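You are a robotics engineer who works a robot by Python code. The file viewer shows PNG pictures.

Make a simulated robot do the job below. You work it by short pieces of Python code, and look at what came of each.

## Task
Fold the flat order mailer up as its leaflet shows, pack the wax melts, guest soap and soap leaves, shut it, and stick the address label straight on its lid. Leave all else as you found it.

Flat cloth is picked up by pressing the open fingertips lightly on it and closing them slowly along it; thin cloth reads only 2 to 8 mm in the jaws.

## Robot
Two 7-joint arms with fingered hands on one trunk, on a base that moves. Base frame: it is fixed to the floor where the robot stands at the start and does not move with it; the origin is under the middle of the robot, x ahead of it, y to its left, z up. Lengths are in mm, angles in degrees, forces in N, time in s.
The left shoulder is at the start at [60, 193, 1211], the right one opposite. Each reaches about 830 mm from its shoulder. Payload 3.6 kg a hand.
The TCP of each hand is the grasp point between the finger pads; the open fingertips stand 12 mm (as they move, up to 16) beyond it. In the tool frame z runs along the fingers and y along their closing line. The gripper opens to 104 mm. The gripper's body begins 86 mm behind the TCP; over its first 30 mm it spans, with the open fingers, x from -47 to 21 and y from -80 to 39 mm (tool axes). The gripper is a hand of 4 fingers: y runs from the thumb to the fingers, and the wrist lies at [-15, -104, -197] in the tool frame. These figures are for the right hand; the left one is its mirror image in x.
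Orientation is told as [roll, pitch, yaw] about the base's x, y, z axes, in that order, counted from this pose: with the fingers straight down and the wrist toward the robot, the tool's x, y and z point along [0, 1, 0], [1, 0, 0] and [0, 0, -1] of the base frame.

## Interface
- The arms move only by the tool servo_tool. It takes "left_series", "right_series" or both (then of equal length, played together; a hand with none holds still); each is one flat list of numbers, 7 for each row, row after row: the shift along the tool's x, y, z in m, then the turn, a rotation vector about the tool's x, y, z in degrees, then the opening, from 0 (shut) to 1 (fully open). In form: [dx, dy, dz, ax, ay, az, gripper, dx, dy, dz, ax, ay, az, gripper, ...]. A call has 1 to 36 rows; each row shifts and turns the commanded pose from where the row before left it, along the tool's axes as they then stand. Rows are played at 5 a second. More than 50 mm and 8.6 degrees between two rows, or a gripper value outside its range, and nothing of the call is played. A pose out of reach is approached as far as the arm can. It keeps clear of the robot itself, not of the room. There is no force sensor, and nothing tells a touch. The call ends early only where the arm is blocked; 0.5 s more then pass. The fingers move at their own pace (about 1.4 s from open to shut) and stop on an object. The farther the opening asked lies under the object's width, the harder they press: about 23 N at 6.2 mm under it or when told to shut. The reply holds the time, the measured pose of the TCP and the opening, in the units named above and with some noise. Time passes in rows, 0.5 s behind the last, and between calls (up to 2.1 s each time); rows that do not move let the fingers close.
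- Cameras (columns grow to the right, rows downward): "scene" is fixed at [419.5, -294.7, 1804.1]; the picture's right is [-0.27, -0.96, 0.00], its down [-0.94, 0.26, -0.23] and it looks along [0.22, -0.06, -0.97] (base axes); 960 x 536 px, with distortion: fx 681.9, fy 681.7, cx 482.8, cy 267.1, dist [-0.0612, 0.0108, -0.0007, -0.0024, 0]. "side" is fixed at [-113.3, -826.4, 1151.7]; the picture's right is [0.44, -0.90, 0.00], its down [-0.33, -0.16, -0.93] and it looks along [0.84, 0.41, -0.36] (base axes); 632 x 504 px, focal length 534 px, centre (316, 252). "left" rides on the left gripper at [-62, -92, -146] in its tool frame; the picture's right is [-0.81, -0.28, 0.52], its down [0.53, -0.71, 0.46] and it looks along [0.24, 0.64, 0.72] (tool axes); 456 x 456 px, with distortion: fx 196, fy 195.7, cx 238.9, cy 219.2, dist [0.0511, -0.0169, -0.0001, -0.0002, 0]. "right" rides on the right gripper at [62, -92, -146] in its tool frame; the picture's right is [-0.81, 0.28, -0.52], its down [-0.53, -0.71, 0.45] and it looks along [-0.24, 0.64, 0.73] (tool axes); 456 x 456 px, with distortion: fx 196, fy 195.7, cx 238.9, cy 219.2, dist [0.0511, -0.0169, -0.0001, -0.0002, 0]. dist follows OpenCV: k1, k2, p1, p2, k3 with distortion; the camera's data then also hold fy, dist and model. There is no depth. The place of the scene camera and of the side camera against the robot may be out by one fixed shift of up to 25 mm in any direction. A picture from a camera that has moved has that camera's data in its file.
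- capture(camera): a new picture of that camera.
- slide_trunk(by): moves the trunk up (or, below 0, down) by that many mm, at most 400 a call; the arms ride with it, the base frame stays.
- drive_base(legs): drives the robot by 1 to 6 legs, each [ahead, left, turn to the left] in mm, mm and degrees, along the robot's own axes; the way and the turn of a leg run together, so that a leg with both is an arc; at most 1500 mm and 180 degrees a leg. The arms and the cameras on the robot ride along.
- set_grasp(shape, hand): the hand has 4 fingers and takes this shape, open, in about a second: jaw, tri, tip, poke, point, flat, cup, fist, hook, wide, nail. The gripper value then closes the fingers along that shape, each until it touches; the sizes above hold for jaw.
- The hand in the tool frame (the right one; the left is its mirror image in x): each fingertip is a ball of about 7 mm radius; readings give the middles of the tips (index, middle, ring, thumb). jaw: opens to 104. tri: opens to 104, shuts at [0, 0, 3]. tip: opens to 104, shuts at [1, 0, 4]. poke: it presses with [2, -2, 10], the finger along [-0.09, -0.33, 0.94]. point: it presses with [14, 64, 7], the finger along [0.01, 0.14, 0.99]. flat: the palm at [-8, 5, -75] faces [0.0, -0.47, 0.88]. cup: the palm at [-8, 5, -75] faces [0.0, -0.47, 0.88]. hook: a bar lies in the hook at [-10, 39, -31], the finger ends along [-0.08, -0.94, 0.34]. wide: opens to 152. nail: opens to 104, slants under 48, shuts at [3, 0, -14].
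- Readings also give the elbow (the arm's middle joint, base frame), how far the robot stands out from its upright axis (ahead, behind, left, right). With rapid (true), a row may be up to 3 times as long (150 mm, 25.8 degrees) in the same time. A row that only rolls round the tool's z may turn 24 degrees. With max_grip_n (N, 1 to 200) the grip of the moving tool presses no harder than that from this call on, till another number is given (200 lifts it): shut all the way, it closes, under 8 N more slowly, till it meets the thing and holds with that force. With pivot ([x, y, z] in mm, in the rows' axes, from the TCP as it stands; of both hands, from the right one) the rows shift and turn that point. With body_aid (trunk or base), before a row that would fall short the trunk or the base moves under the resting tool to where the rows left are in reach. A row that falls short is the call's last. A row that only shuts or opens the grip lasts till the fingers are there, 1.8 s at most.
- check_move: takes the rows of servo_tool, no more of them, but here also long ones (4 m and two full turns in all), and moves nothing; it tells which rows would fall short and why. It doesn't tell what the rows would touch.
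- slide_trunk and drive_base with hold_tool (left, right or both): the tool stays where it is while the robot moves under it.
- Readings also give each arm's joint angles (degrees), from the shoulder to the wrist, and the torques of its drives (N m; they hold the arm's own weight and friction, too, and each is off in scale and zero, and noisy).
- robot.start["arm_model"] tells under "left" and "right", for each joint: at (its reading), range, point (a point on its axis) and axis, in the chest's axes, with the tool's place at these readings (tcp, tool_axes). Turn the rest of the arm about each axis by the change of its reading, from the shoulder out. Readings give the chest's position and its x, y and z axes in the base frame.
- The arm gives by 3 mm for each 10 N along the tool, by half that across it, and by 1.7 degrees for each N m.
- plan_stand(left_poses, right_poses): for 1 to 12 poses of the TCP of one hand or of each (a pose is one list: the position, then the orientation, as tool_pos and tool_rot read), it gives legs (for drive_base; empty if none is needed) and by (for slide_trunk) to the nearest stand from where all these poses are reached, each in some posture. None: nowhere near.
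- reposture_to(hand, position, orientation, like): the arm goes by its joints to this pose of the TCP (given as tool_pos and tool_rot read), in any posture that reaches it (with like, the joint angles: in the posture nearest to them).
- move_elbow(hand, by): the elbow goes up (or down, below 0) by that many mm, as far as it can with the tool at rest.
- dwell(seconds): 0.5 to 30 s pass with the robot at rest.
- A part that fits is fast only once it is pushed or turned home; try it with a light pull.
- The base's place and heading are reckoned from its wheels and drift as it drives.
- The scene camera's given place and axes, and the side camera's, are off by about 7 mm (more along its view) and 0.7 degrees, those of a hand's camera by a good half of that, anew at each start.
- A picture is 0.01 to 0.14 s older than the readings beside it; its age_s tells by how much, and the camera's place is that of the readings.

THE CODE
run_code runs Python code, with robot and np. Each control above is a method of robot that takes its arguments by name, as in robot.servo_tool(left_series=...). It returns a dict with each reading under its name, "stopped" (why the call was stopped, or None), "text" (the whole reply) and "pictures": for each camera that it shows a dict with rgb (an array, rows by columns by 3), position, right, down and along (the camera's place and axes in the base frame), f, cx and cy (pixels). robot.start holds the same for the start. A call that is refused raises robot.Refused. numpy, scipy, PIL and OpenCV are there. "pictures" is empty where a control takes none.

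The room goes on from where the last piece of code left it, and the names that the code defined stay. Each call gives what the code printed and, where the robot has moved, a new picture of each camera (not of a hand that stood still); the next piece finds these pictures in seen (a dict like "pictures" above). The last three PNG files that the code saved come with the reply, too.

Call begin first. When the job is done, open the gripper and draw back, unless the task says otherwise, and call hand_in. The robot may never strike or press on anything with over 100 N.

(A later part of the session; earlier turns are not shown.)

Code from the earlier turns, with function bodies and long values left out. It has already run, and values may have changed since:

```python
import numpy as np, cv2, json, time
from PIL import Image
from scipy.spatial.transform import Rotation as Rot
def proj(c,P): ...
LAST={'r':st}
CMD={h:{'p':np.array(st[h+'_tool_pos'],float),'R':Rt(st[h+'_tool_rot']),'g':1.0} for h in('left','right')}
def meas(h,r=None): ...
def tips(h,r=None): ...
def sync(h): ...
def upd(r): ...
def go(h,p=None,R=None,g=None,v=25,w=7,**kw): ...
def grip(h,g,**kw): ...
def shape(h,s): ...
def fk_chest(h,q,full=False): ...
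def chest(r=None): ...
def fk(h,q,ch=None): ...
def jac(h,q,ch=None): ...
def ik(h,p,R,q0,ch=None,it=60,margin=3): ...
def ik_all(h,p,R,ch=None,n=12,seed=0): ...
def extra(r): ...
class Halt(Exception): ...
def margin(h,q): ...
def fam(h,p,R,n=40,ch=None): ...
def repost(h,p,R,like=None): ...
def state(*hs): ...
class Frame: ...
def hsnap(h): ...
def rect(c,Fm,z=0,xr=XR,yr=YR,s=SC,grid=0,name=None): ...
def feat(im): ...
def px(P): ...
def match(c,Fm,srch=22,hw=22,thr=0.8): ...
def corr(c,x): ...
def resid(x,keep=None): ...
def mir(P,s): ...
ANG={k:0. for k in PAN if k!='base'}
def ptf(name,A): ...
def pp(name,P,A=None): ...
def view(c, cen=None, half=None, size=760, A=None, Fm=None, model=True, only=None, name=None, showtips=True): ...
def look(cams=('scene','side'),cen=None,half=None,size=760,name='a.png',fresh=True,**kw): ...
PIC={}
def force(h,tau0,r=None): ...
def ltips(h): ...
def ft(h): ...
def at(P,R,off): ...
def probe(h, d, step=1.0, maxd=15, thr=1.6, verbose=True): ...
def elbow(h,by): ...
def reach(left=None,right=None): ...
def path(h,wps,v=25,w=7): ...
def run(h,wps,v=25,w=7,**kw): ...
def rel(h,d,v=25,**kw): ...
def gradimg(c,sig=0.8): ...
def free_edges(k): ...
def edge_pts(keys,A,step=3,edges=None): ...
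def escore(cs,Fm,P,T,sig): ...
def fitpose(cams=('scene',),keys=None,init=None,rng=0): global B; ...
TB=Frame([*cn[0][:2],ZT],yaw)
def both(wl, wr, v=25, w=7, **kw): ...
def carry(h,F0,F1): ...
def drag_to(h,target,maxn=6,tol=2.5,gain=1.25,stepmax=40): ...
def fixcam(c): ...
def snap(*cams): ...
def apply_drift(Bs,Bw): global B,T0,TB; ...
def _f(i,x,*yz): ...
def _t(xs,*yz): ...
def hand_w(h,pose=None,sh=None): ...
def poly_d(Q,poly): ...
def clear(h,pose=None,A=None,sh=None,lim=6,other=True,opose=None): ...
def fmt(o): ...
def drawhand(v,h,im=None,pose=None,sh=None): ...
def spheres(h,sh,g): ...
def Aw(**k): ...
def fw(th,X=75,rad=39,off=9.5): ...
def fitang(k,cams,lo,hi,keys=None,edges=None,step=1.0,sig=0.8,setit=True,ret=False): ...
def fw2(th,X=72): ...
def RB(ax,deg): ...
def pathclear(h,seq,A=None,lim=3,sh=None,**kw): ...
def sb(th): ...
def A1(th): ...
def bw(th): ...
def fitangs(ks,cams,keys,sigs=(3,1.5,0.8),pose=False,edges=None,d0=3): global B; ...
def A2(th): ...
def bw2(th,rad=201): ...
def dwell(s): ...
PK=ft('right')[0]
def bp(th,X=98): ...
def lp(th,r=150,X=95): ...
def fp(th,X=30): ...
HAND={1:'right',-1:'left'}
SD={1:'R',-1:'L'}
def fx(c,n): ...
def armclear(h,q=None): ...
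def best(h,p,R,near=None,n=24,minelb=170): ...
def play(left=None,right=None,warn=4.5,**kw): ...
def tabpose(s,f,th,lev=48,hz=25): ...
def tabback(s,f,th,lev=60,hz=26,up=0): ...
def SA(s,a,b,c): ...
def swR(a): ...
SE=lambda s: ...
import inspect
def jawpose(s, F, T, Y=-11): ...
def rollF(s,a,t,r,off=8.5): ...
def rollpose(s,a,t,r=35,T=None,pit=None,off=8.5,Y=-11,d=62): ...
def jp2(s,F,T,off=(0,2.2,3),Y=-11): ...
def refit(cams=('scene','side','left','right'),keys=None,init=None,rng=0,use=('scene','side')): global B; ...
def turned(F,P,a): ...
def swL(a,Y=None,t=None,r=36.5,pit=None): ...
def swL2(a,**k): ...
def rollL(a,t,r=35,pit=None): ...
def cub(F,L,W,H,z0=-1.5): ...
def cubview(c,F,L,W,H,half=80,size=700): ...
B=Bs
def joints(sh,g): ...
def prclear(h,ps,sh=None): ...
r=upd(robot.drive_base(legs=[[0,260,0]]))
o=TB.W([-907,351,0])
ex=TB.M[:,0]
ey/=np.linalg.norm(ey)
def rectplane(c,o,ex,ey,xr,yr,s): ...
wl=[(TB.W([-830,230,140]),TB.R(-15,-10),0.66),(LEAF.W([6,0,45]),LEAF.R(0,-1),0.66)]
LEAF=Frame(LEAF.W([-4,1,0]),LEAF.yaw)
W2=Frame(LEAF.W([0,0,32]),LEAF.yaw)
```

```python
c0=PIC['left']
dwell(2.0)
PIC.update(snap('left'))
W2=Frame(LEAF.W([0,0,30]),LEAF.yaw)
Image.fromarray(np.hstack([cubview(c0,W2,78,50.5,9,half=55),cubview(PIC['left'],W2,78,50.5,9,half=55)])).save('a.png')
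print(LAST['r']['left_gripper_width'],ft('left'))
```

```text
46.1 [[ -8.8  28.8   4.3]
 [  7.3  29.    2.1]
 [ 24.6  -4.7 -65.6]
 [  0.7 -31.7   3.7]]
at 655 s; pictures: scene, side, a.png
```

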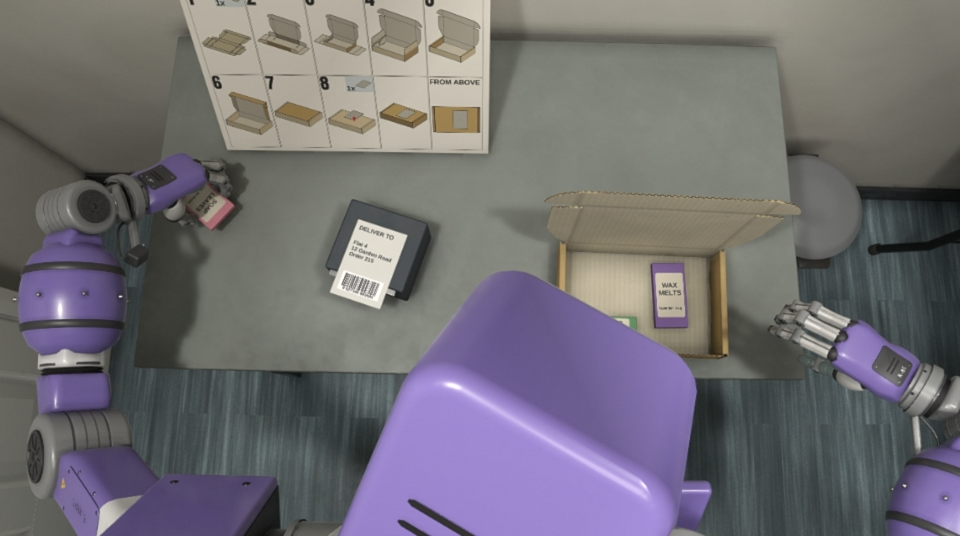

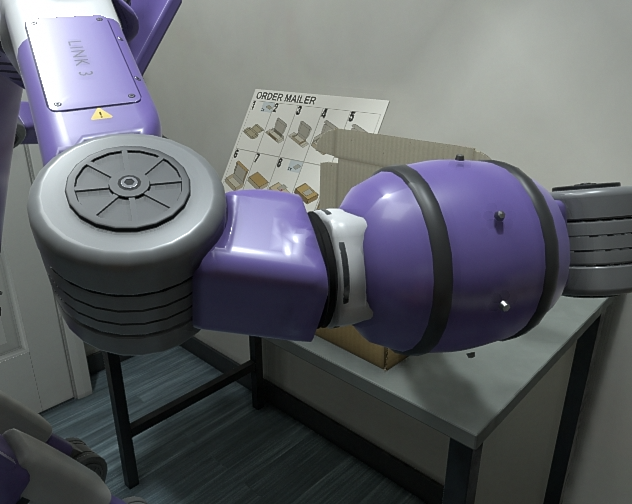

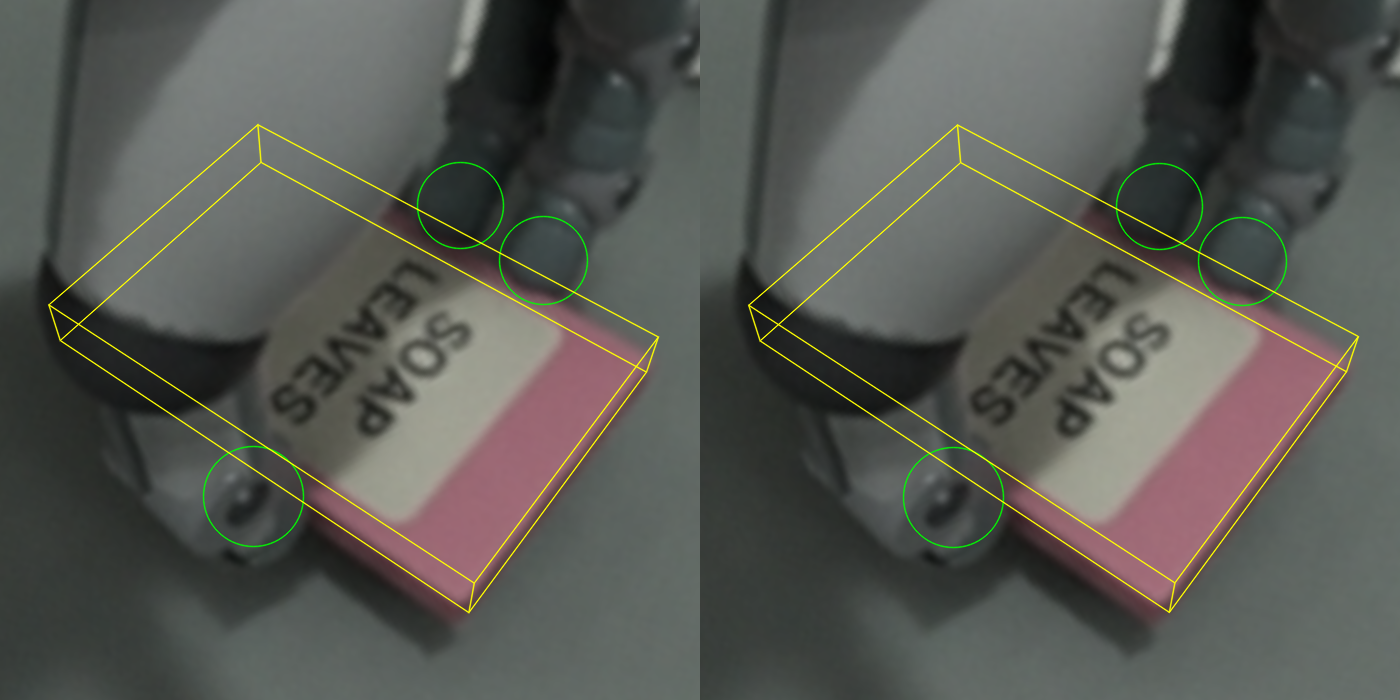

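```python
run('left',[(LEAF.W([7,-10,110]),None),(TB.W([-800,150,125]),TB.R(-55,-1))],v=14,w=4)
r=upd(robot.drive_base(legs=[[0,-265,0]])); print(r['stopped'],r['robot x, y, heading'],TB.L([*r['robot x, y, heading'][:2],783]))
sync('left');sync('right'); CMD['left']['g']=0.0
print(TB.L(CMD['left']['p']),LAST['r']['left_gripper_width'])
Rp=B.R(-84,-1)
wl=[(B.W([-170,-15,115]),B.R(-70,-1)),(B.W([-43,13,70]),Rp)]
print(pathclear('left',[(p,R,0.5) for p,R,g in path('left',wl)],lim=12),'|',fmt(clear('left',(B.W([-43,13,12]),Rp,0.6),lim=14)))
run('left',wl,v=14,w=4)
look(('left','scene'),cen=[-20,0,10],half=130,name='a.png')
state('left')
```

```text
None [154.2, -460.8, -16.1] [-262.  -274.2   -0.1]
[-528.8  150.4  125.1] 46.1
 | base/thumb.tip:0.8, base/middle.tip:1.2, base/index.tip:1.6, table/thumb.tip:2.3, table/middle.tip:2.7, table/index.tip:3.1, base/middle.2:6.7, base/index.2:7.3
left [546.4, -537.1, 853.5] [0.0, -1.1, -102.0] err [0.4 0.8 0.4] w 38.2 q [48.9, 30.6, -36.9, 112.7, 65.1, -80.4, -37.3] elb [437.3, -197.6, 968.7]
at 666 s; pictures: scene, right, left, side, a.png
```

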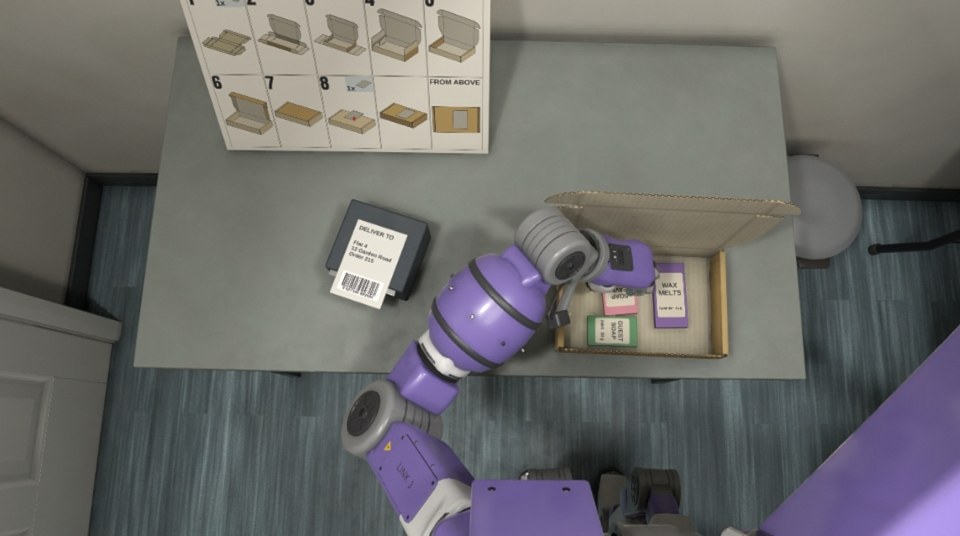

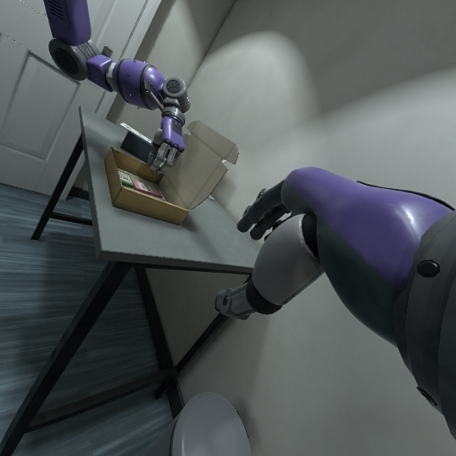

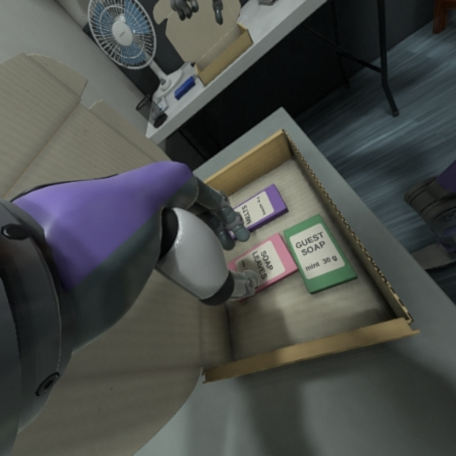

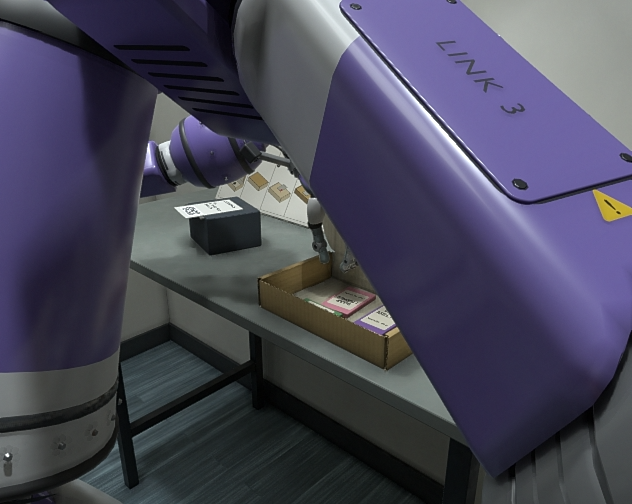

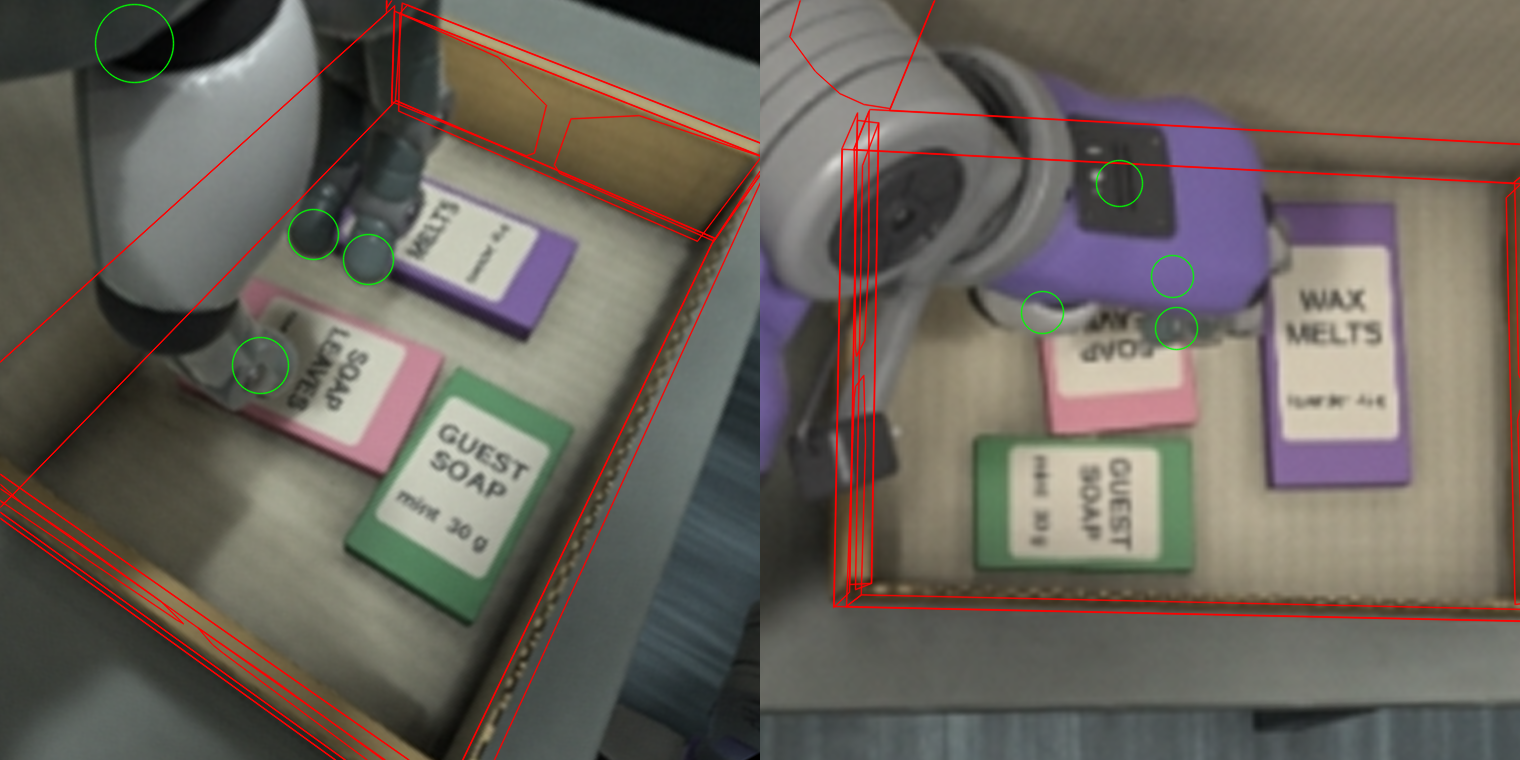

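```python
grip('left',0.4,max_grip_n=200)
run('left',[(B.W([-60,-20,100]),B.R(-75,-8)),(B.W([-200,-60,130]),B.R(-50,-25))],v=20)
# right arm back to a tidy posture
p=TB.W([40,40,150]); R=TB.R(55,-30)
s=ik_all('right',p,R,None,40); s.sort(key=lambda q:np.abs(q-np.array([20,70,-20,120,-50,40,90])).sum()); print([x.round().astype(int).tolist() for x in s[:3]])
print(TB.L(CMD['right']['p']))
```

```text
[[-35, 55, 42, 121, -49, 50, 98], [-33, 54, 42, 121, -51, 51, 100], [-55, 65, 51, 121, -29, 40, 81]]
[182.6  34.1 150.7]
at 671 s; pictures: scene, left, side
```

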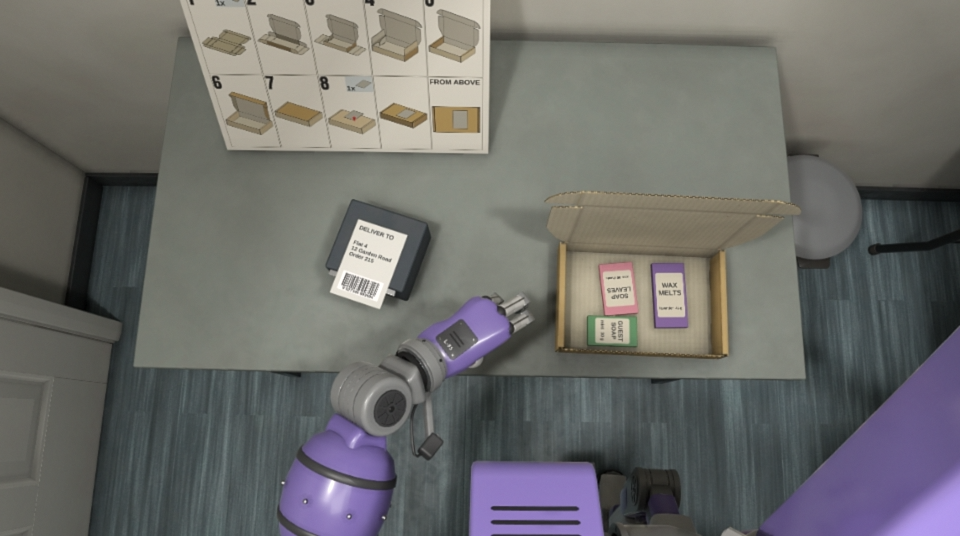

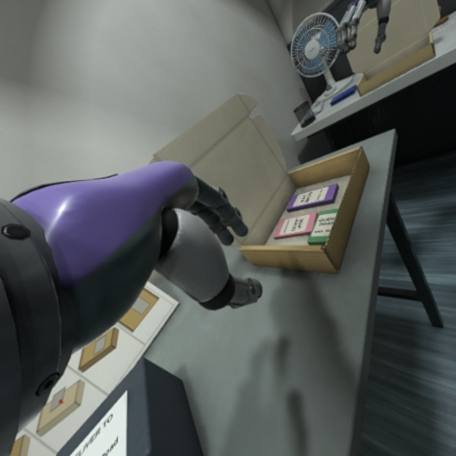

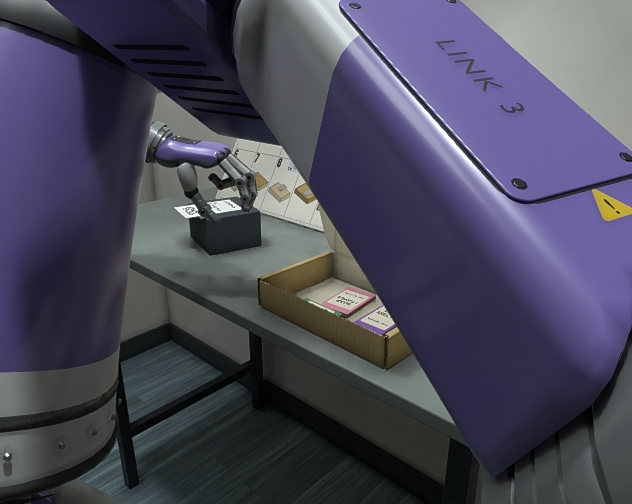

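```python
repost('right',TB.W([60,50,150]),TB.R(58,-28),like=[13,76,-19,123,-54,45,100])
go('right',B.W([215,-30,125]),B.R(55,-22),g=0.4,v=22)
PIC.update(snap('scene','side','left','right'))
KA=['front','back','lid','flap','dustR','earR','dustL','earL','outL','outR','strL','strR']
Bs=fitpose(('scene','side'),keys=KA)
fitang('back',('scene','side'),84,93,keys=['back','lid','flap','dustR','earR','dustL','earL'],step=0.25)
Bs=fitpose(('scene','side'),keys=KA)
Bl=fitpose(('left',),keys=KA,init=Bs); Br=fitpose(('right',),keys=KA,init=Bs); Bw=fitpose(('left','right'),keys=KA,init=Bs)
look(('left','right'),cen=[0,20,80],half=200,name='a.png',fresh=False)
state()
```

```text
pose shift [ 0.3 -0.1] turn 0.11 score 0.55 Frame([520.3, -575.1, 783.1],-17.77) in T0 [-40.5 -60.3   0. ]
back = 88.25  by cam: [('scene', 88.25, 0.33), ('side', 88.0, 0.17)]
pose shift [-0.2  0.5] turn -0.10 score 0.57 Frame([520.8, -575.0, 783.1],-17.87) in T0 [-40.8 -59.8   0. ]
pose shift [18.1  3.2] turn 1.42 score 0.16 Frame([518.3, -593.3, 783.1],-16.45) in T0 [-22.9 -55.3   0. ]
pose shift [0.5 1.5] turn -0.34 score 0.26 Frame([522.1, -576.0, 783.1],-18.21) in T0 [-40.3 -58.3   0. ]
pose shift [1.  1.2] turn -0.49 score 0.41 Frame([521.6, -576.3, 783.1],-18.37) in T0 [-39.9 -58.6   0. ]
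left [524.3, -365.5, 913.0] [-0.1, -25.1, -68.0] err [-0.4  0.6 -0.1] w 40.8 q [-13.6, 44.5, 22.3, 135.5, 89.2, -48.9, -46.4] elb [223.8, -47.8, 1021.1]
right [425.2, -769.3, 907.8] [0.1, -21.9, 36.9] err [-0.6  1.  -0.3] w 42.8 q [-14.4, 59.0, 18.9, 131.0, -85.2, 39.6, 134.0] elb [9.4, -905.7, 1074.4]
at 679 s; pictures: scene, right, side, a.png
```

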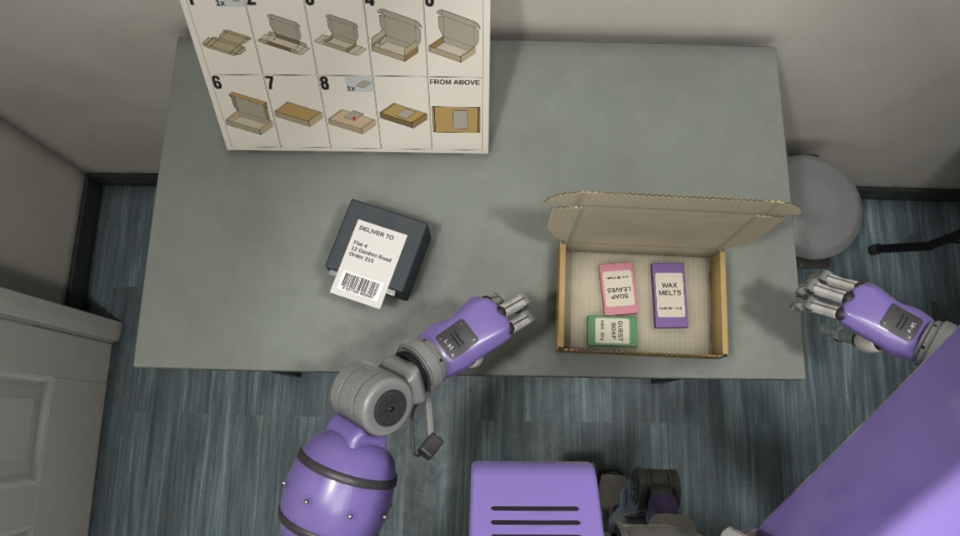

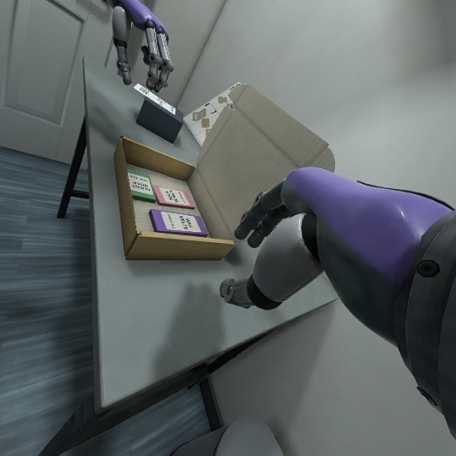

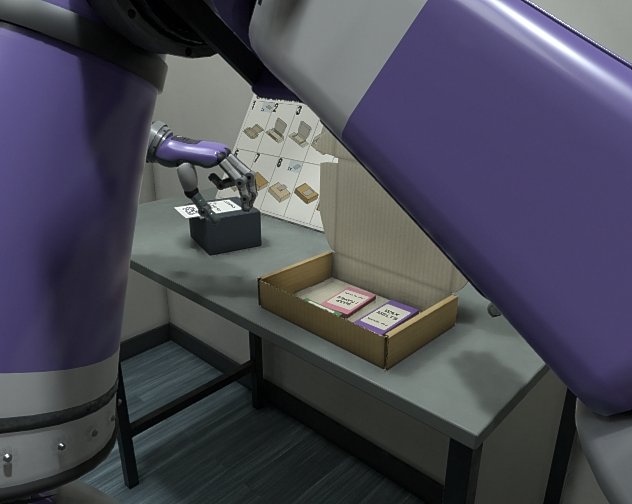

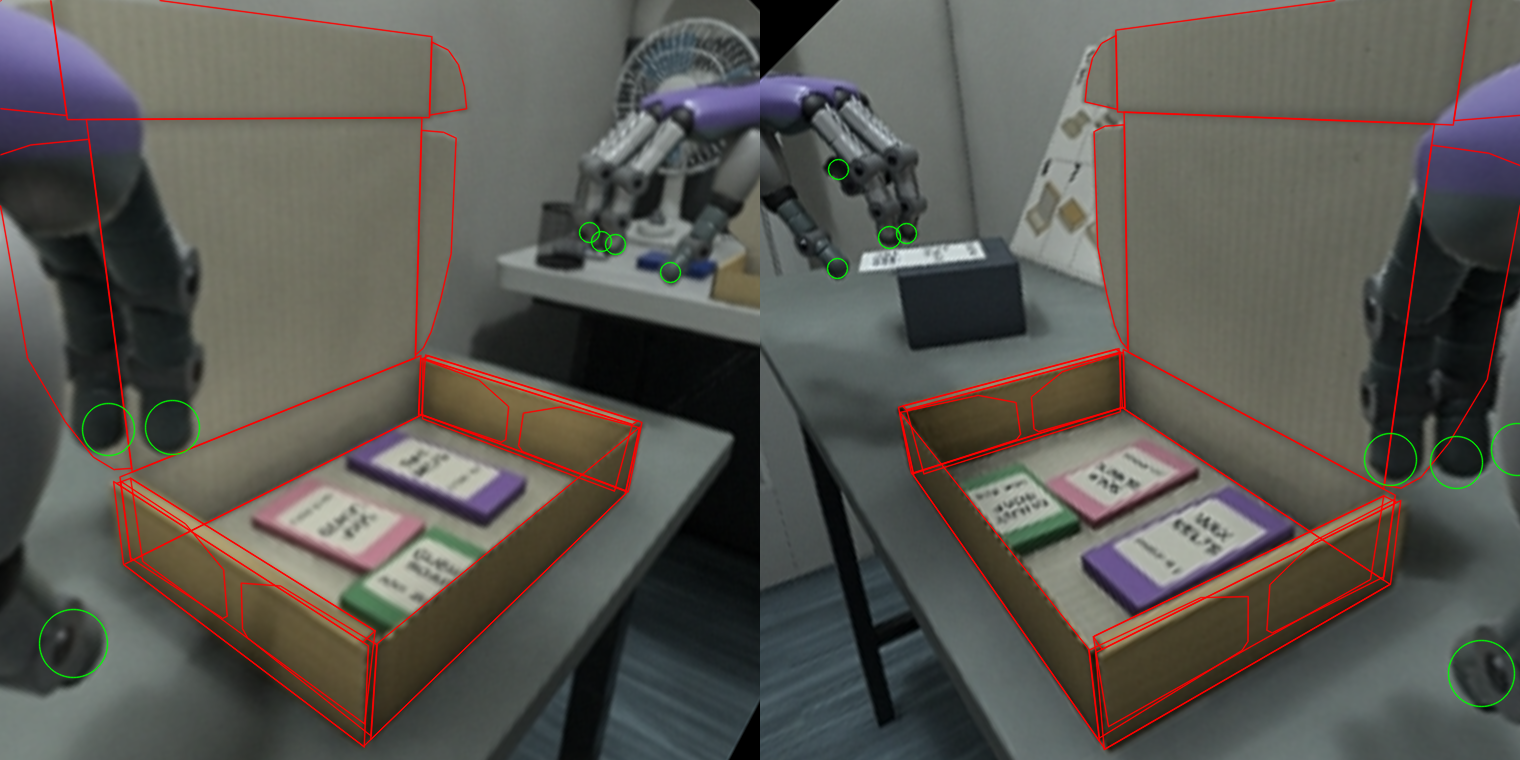

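```python
apply_drift(Bs,Bw)
def camrel(h):
    c=PIC[h]; p,R=meas(h)[:2]
    return R.T@(c['position']-p), R.T@np.array([c['right'],c['down'],c['along']]).T
CAMR={h:camrel(h) for h in ('left','right')}
print(CAMR)
def campix(h,p,R,P):
    o,M=CAMR[h]; d=(np.atleast_2d(P)-(p+R@o))@(R@M); return 196*d[:,:2]/d[:,2:]+[238.9,219.2], d[:,2]
def visible(h,px,d,m=25):
    x=px[:,0] if h=='right' else 466-px[:,0]; y=px[:,1]
    return (d>10)&(px[:,0]>m)&(px[:,0]<456-m)&(y>m)&(y<456-m)&((x<200)|(y<140)|((y>345)&(x<330)))
def findview(h,C,P,n=4000,lim=15,sh=None,g=None,A=None,k=6,yawr=None,seed=0):
    rng=np.random.default_rng(seed); out=[]; C=B.W(C); P=B.W(P); q0=np.array(LAST['r'][h+'_joint angles']); g=CMD[h]['g'] if g is None else g
    s=1 if h=='right' else -1; cand=[]
    for i in range(n):
        e=(s*rng.uniform(*(yawr or (-60,110))),rng.uniform(-100,10),rng.uniform(-60,60)); R=B.R(*e); p=C-R@CAMR[h][0]
        px,d=campix(h,p,R,P)
        if visible(h,px,d).all(): cand.append((Rot.from_matrix(R.T@CMD[h]['R']).magnitude(),e,p,R))
    cand.sort(key=lambda x:x[0])
    for m,e,p,R in cand[:400]:
        if clear(h,(p,R,g),A,sh,lim=lim): continue
        q,err=ik(h,p,R,q0)
        if err<1 and min(armclear(h,q).values())>20:
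            out.append((np.round(e),p,R,q))
            if len(out)>=k: break
    return out
res=findview('right',[121.2,-150,38],[[121,-79,0],[121,-79,47]])
for e,p,R,q in res: print(e,B.L(p),q.round(),armclear('right',q))
```

```text
drift [ 0.8 -1.3  0. ] -0.49
{'left': (array([ -58.7,  -87.9, -143.1]), array([[-0.8,  0.5,  0.2],
       [-0.3, -0.7,  0.6],
       [ 0.5,  0.4,  0.7]])), 'right': (array([  62.6,  -89.6, -148.6]), array([[-0.8, -0.5, -0.2],
       [ 0.3, -0.7,  0.6],
       [-0.5,  0.5,  0.7]]))}
[ 85. -32. -54.] [39.5 14.5 55.2] [  10.   38.  -36.  118. -129.   -3.  105.] {'printer': 461.0, 'leaflet': 515.0, 'table': 65.0, 'wall': 562.0}
[ 84. -19. -57.] [45.1 18.  39.1] [   4.   27.  -27.  120. -153.   12.  112.] {'printer': 446.0, 'leaflet': 505.0, 'table': 77.0, 'wall': 565.0}
[ 30. -55. -34.] [176.5  24.6  59.9] [ -10.   12.   -9.  115. -140.  -21.  125.] {'printer': 483.0, 'leaflet': 556.0, 'table': 67.0, 'wall': 611.0}
[ 51. -45. -58.] [156.3  25.6  82.3] [ -11.    9.   -9.  119. -155.  -16.  120.] {'printer': 472.0, 'leaflet': 547.0, 'table': 78.0, 'wall': 610.0}
[ 20. -52. -29.] [192.8  19.7  46.4] [ -12.    3.   -4.  116. -146.  -16.  130.] {'printer': 481.0, 'leaflet': 556.0, 'table': 71.0, 'wall': 615.0}
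[ 32. -67. -26.] [154.1  26.5  80.1] [  -1.   33.  -29.  110. -126.  -45.  130.] {'printer': 492.0, 'leaflet': 559.0, 'table': 49.0, 'wall': 604.0}
at 679 s; pictures: none, as the robot has not moved
```

```python
for C in ([121.2,-140,95],[121.2,-160,70],[121.2,-130,120]):
    res=findview('right',C,[[121,-79,0],[121,-79,47]],k=30,n=6000)
    res.sort(key=lambda r:-abs(r[3][5]))
    print(C)
    for e,p,R,q in res[:4]: print('  ',e,B.L(p),q.round(),armclear('right',q)['table'],campix('right',p,R,B.W([[121,-79,0],[121,-79,47]]))[0].round().tolist())
```

```text
[121.2, -140, 95]
   [ 83.   5. -47.] [56.3 20.9 32.3] [   1.  -17.   -4.  128. -161.   64.   69.] 124.0 [[61.0, 273.0], [145.0, 308.0]]
   [ 80.   5. -50.] [62.6 26.2 40.7] [   0.  -18.   -3.  129. -161.   61.   68.] 128.0 [[50.0, 261.0], [138.0, 296.0]]
   [ 89.   6. -50.] [40.2 15.1 36.7] [   5.    6.  -18.  128. -161.   57.   88.] 119.0 [[40.0, 277.0], [125.0, 321.0]]
   [ 80.   5. -54.] [61.9 29.4 52.5] [  -1.  -12.   -7.  130. -161.   55.   72.] 131.0 [[27.0, 250.0], [121.0, 289.0]]
[121.2, -160, 70]
   [ 83. -13. -46.] [40.7  1.9 33.4] [   7.   29.  -28.  126. -159.   30.  124.] 107.0 [[102.0, 363.0], [220.0, 366.0]]
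   [ 89. -12. -48.] [24.7 -6.3 37.2] [   9.   31.  -32.  126. -155.   29.  118.] 108.0 [[79.0, 385.0], [206.0, 398.0]]
   [ 94. -13. -51.] [ 13.8 -12.2  44.7] [  10.   32.  -33.  126. -150.   27.  112.] 109.0 [[51.0, 410.0], [191.0, 424.0]]
   [ 86. -14. -50.] [33.7  0.5 45.4] [   6.   29.  -29.  127. -157.   27.  119.] 109.0 [[72.0, 373.0], [199.0, 379.0]]
[121.2, -130, 120]
   [ 87.  -1. -34.] [37.5 10.1 34.1] [  27.   34.  -40.  127. -154.   54.  136.] 116.0 [[43.0, 317.0], [105.0, 337.0]]
   [ 80.  -3. -36.] [53.6 22.4 41.1] [  23.   33.  -36.  128. -160.   53.  141.] 118.0 [[37.0, 308.0], [104.0, 320.0]]
   [ 99.  -6. -29.] [  3.2 -20.4  30.1] [  31.   36.  -43.  124. -136.   52.  125.] 111.0 [[28.0, 387.0], [93.0, 414.0]]
   [ 72.  -9. -29.] [62.  22.4 34.6] [  20.   33.  -31.  127. -157.   50.  147.] 114.0 [[60.0, 333.0], [127.0, 332.0]]
at 679 s; pictures: none, as the robot has not moved
```

```python
def campose(h,C,R): return B.W(C)-R@CAMR[h][0]
R=B.R(80,-16,-45); p=campose('right',[121.2,-150,85],R)
print(B.L(p),campix('right',p,R,B.W([[121,-79,0],[121,-79,47]]))[0],fmt(clear('right',(p,R,0.3),lim=25)))
wr=[(p+np.array([0,0,55])+B.M@np.array([20,0,0]),R,0.3),(p,R,0.3)]
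print(pathclear('right',path('right',wr),lim=15))
run('right',wr,v=18,w=6)
def avg(h,n=4):
    cs=[snap(h)[h] for _ in range(n)]; c=dict(cs[0]); c['rgb']=np.mean([x['rgb'].astype(float) for x in cs],0).round().astype(np.uint8)
    for k in ('position','right','down','along'): c[k]=np.mean([np.array(x[k]) for x in cs],0)
    PIC[h]=c; return c
avg('right')
print(B.L(PIC['right']['position']))
v1=view(PIC['right'],[119,-79,24],32,760,model=False); v2=view(PIC['right'],[119,-79,24],32,760,only=['front','outR','strR','tfR'])
Image.fromarray(np.hstack([v1['im'],v2['im']])).save('a.png')
state('right')
```

```text
[45.8 14.9 51.2] [[ 45.3 365.1]
 [167.7 360.4]] 

[ 120.7 -149.3   83.5]
right [520.2, -623.3, 833.1] [-45.0, -16.1, 61.8] err [-1.1  1.2 -1.2] w 31.4 q [4.5, 21.6, -20.7, 127.2, -149.6, 34.1, 113.3] elb [55.8, -748.3, 925.2]
at 682 s; pictures: scene, right, side, a.png
```

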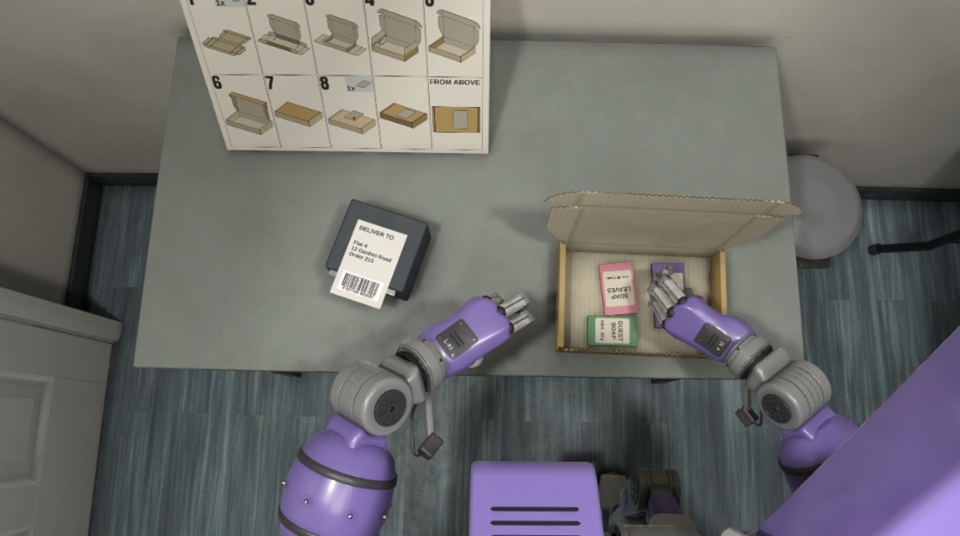

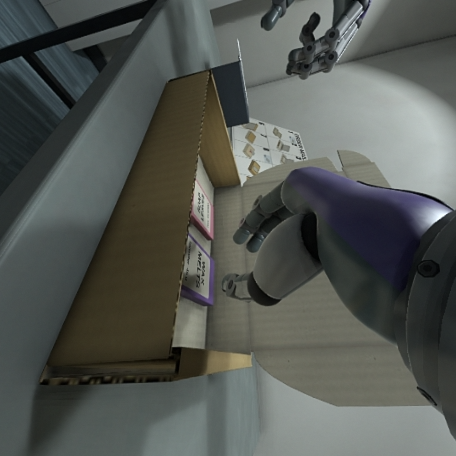

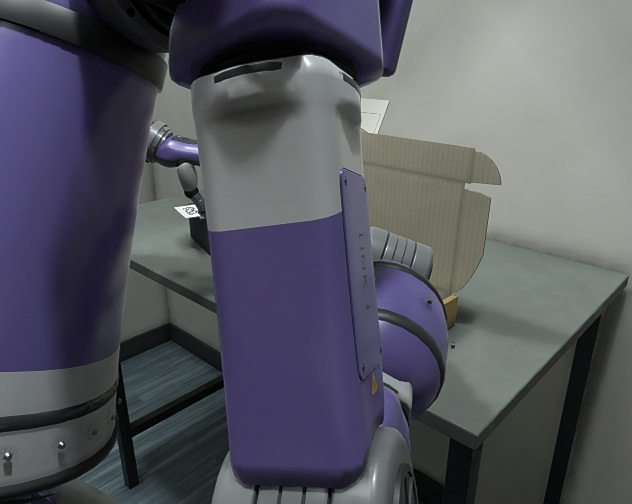

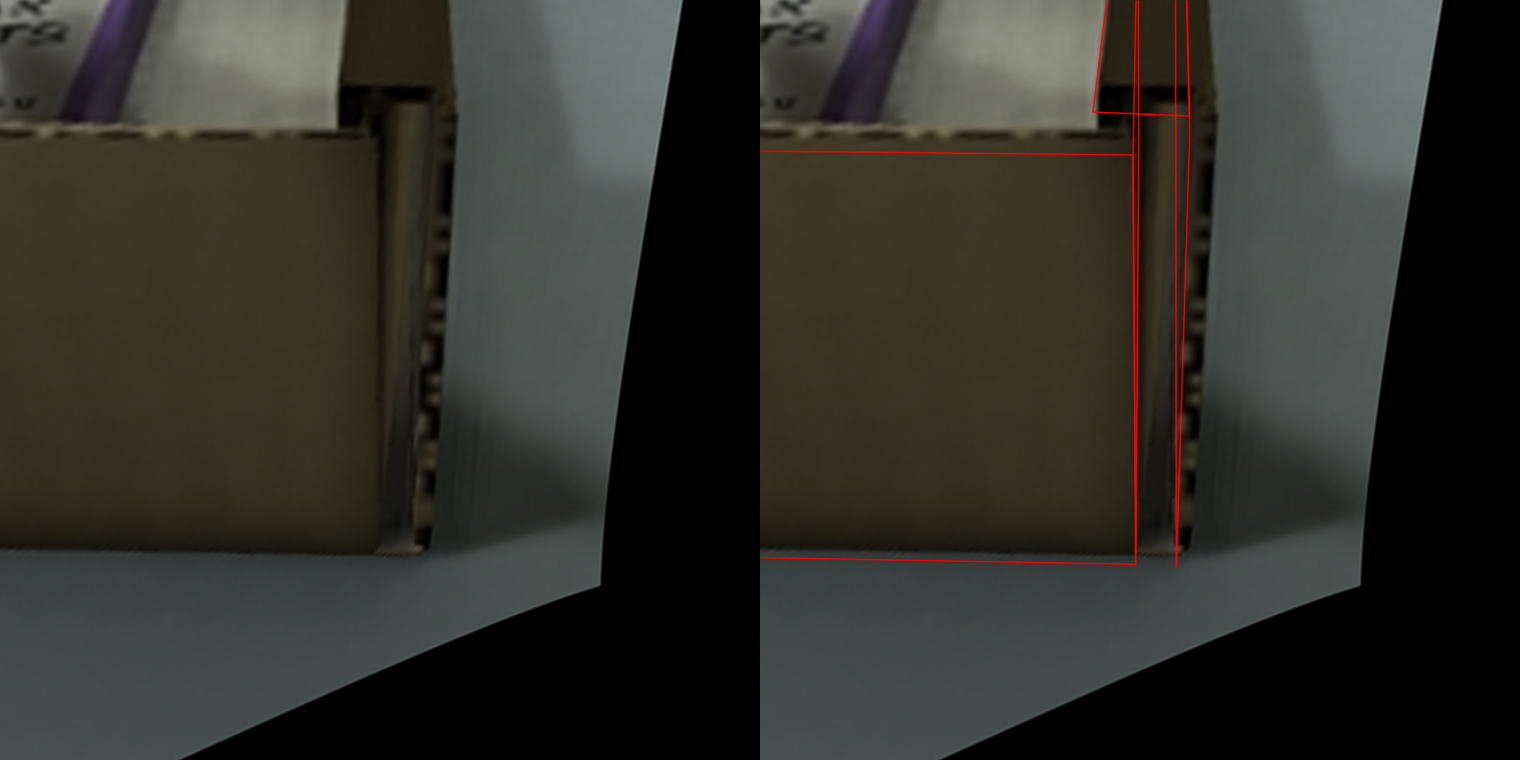

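```python
POCK_R=dict(PIC['right'])
run('right',[(p+np.array([0,0,60])+B.M@np.array([20,0,0]),R),(B.W([230,0,150]),B.R(60,-35))],v=20,w=6)
def PKh(h): return PK*np.array([1 if h=='right' else -1,1,1])
def fpose(s,key,th,r=None,Yl=None,yaw=None,pit=-60,off=9.0,A=None,roll=0):
    k=key+SD[s]; h=HAND[s]; A=dict(A or ANG); A[k]=th
    X0=120 if key=='ear' else 112; r=r or (29 if key=='ear' else 31); Yl=Yl or (302 if key=='ear' else 235)
    yaw=np.interp(th,[0,60,100,140],[88,85,68,48]) if yaw is None else yaw
    R=B.R(s*yaw,pit,s*roll)
    return (at(pp(k,(s*(X0+r),Yl,-off),A),R,PKh(h)),R,1.0),A
def holdpose(h,X,Yl=292,roll=0,g=0.0):
    R=B.R(0,90-ANG['back']-ANG['lid'],roll); return (at(pp('flap',(X,Yl,-0.75)),R,[0,0,3]),R,g)
print(HAND,PK)
for roll in (-20,0,20):
    hp=holdpose('left',55,roll=roll); print('hold',roll,B.L(hp[0]),B.L(hp[0]+hp[1]@np.array([15,-104,-197.])),fmt(clear('left',(hp[0],hp[1],0.3),None,'jaw',lim=8,other=False)),[x.round().astype(int).tolist() for x in best('left',hp[0],hp[1],n=20)[:3]])
hp=holdpose('left',55)
q=np.array(LAST['r']['right_joint angles'])
for key in ('ear','dust'):
    for th in (-15,0,45,90,115,138):
        ps,A=fpose(1,key,th,A=Aw(earR=90) if key=='dust' else None); 
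        if th<0: A[key+'R']=0
        q,e=ik('right',ps[0],ps[1],q)
        print(key,th,B.L(ps[0]).round(),fmt(clear('right',ps,A,'poke',lim=7,opose=hp)),q.round(),round(e,1),armclear('right',q)['table'])
```

```text
{1: 'right', -1: 'left'} [2.1 3.9 3.9]
hold -20 [ 54.   87.5 215.9] [-27.5  -9.3 399.9]  [[100, 27, -80, 119, 46, -80, 95], [95, 26, -75, 119, -137, 83, -89], [91, 25, -70, 119, -138, 86, -92]]
hold 0 [ 55.   87.5 216.1] [ 40.   -8.7 417. ]  [[105, 15, -83, 110, 48, -97, 88], [103, 15, -80, 110, -134, 99, -94], [102, 14, -80, 110, -134, 100, -95]]
hold 20 [ 56.   87.5 215.9] [109.3  -8.9 410.1]  [[110, 3, -89, 99, -129, 109, -99], [107, 2, -86, 99, 47, -112, 78], [107, 2, -86, 99, -133, 112, -102]]
ear -15 [151. 105. 221.] earR/index.2:5.1, earR/index.1:5.2 [ 49.  36. -11.  78. -46.  83.  98.] 0.1 175.0
ear 0 [154.  98. 221.] earR/index.2:-1.4, earR/index.tip:0.1, earR/index.1:1.8 [ 47.  37. -10.  80. -46.  83.  98.] 0.2 177.0
ear 45 [152.  75. 222.] earR/index.tip:1.6, earR/index.2:3.1 [ 40.  39.  -7.  89. -45.  78.  99.] 0.0 177.0
ear 90 [135.  58. 223.] earR/index.tip:2.2, earR/index.2:5.2 [ 25.  39.  -0. 107. -49.  59. 101.] 0.0 167.0
ear 115 [122.  56. 223.] earR/index.tip:2.2, earR/index.2:5.7 [ 16.  38.   2. 118. -56.  42. 104.] 0.3 159.0
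ear 138 [110.  59. 223.] earR/index.tip:2.1, earR/index.2:5.8 [ 10.  38.  -1. 127. -67.  24. 109.] 0.1 157.0
dust -15 [145. 103. 154.] dustR/index.1:4.6, dustR/index.2:5.7 [ 48.  33. -14.  68. -48.  87.  88.] 0.1 132.0
dust 0 [148.  95. 154.] dustR/index.2:-2.0, dustR/index.1:-1.2, dustR/index.tip:0.1 [ 46.  33. -13.  70. -47.  87.  88.] 0.3 134.0
dust 45 [146.  71. 155.] dustR/index.tip:1.6, dustR/index.2:3.1, dustR/index.1:6.6 [ 38.  36. -10.  80. -46.  81.  89.] 0.0 133.0
dust 90 [127.  54. 156.] dustR/index.tip:2.2, dustR/index.2:5.2 [ 23.  35.  -4.  99. -49.  62.  90.] 0.0 120.0
dust 115 [113.  52. 156.] dustR/index.tip:2.2, earR/middle.0:3.3, dustR/index.2:5.7 [ 14.  33.  -2. 109. -53.  46.  90.] 0.2 108.0
dust 138 [100.  55. 156.] earR/middle.0:-3.4, dustR/index.tip:2.1, dustR/index.2:5.8 [  8.  29.  -3. 117. -60.  32.  91.] 0.2 102.0
at 685 s; pictures: scene, right, side
```

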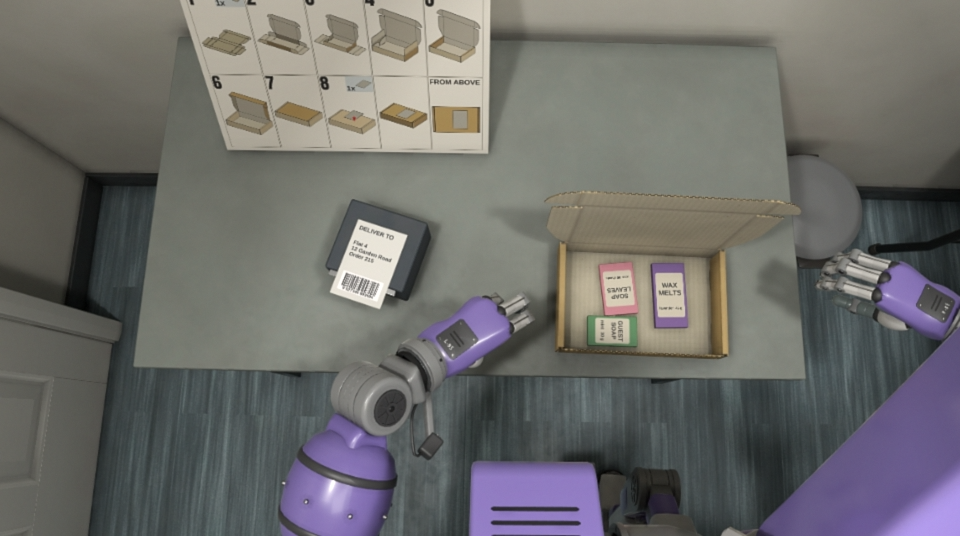

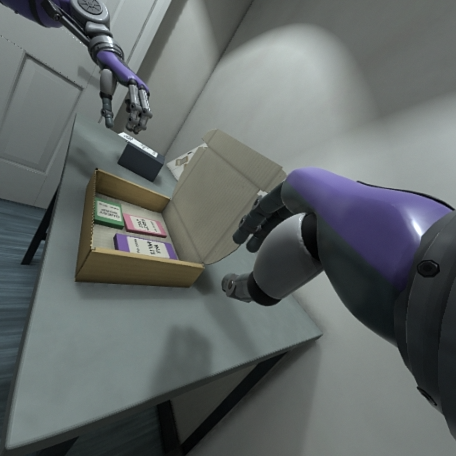

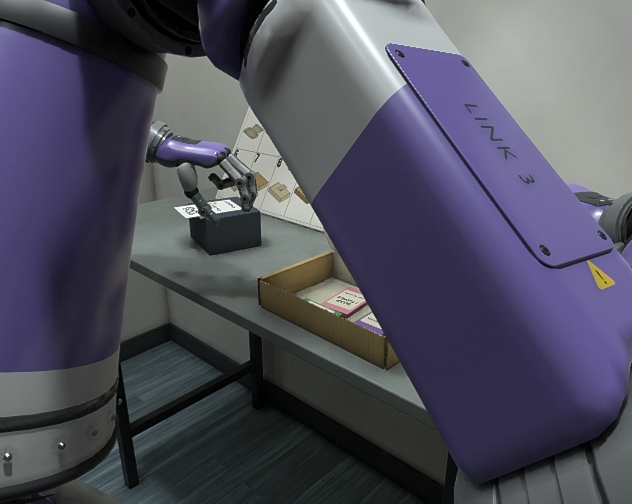

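```python
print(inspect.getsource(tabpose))
def holdpose(h,X,Yl=293,roll=None,g=0.0,dyaw=None):
    s=1 if h=='right' else -1; roll=s*15 if roll is None else roll; dyaw=s*4 if dyaw is None else dyaw
    R=B.R(dyaw,90-ANG['back']-ANG['lid'],roll); return (at(pp('flap',(X,Yl,-0.75)),R,[0,0,3]),R,g)
go('left',B.W([-170,-50,200]),B.R(-40,-25),v=25)
shape('left','jaw'); grip('left',0.4)
hp=holdpose('left',55,g=0.4)
wl=[(B.W([-110,-10,295]),B.R(-20,-15,-10)),(hp[0]+B.M@np.array([-15,0,80]),hp[1]),hp]
print(pathclear('left',path('left',wl),lim=12))
run('left',wl,v=22,w=6)
look(('left','right'),cen=[60,85,200],half=120,name='a.png')
state('left'); print(ltips('left'))
```

```text
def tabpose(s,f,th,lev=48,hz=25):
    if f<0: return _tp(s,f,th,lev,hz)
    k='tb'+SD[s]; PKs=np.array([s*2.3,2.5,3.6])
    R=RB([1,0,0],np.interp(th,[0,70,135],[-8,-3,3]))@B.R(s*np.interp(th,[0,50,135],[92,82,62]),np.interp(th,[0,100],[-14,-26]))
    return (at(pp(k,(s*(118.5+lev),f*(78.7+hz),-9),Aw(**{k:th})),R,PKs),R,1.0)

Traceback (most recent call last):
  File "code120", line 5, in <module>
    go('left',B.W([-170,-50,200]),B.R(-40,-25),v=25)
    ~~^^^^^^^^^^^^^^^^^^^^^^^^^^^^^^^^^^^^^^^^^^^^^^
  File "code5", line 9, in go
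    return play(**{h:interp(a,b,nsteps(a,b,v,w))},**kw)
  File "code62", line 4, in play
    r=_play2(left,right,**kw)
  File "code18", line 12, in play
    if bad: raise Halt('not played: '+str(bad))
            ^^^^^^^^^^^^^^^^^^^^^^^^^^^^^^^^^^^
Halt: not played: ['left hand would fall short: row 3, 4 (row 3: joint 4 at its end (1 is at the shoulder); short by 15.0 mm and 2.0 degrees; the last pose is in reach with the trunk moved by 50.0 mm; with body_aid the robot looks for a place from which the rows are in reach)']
at 685 s; pictures: scene, side
```

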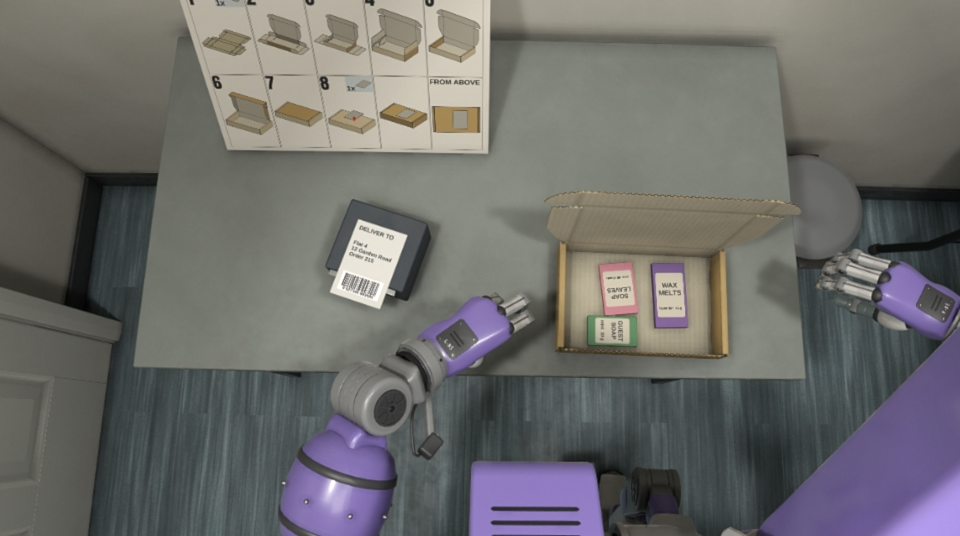

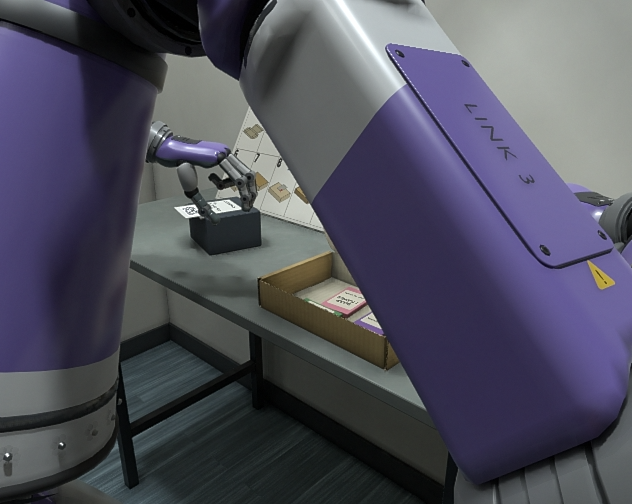

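```python
go('left',B.W([-225,20,160]),B.R(-40,-25),v=25)
shape('left','jaw'); grip('left',0.4)
hp=holdpose('left',55,g=0.4)
wl=[(B.W([-225,75,230]),B.R(-25,-25,-5)),(B.W([-200,85,298]),B.R(-15,-20,-10)),(hp[0]+B.M@np.array([-15,0,80]),hp[1]),hp]
print(pathclear('left',path('left',wl),lim=12))
run('left',wl,v=22,w=6)
look(('left','right'),cen=[60,85,200],half=120,name='a.png')
state('left'); print(ltips('left'))
```

```text
left [587.8, -652.9, 1000.1] [-15.2, 2.1, -22.1] err [0.1 2.5 0. ] w 41.5 q [83.1, 19.4, -60.4, 116.8, 37.8, -94.8, 74.7] elb [544.6, -294.7, 1066.8]
[[ 60.4 113.8 212.8]
 [ 43.8 114.4 209.4]
 [ 27.1 117.3 208.7]
 [ 50.7  58.2 215.3]]
at 694 s; pictures: scene, left, side, a.png
```

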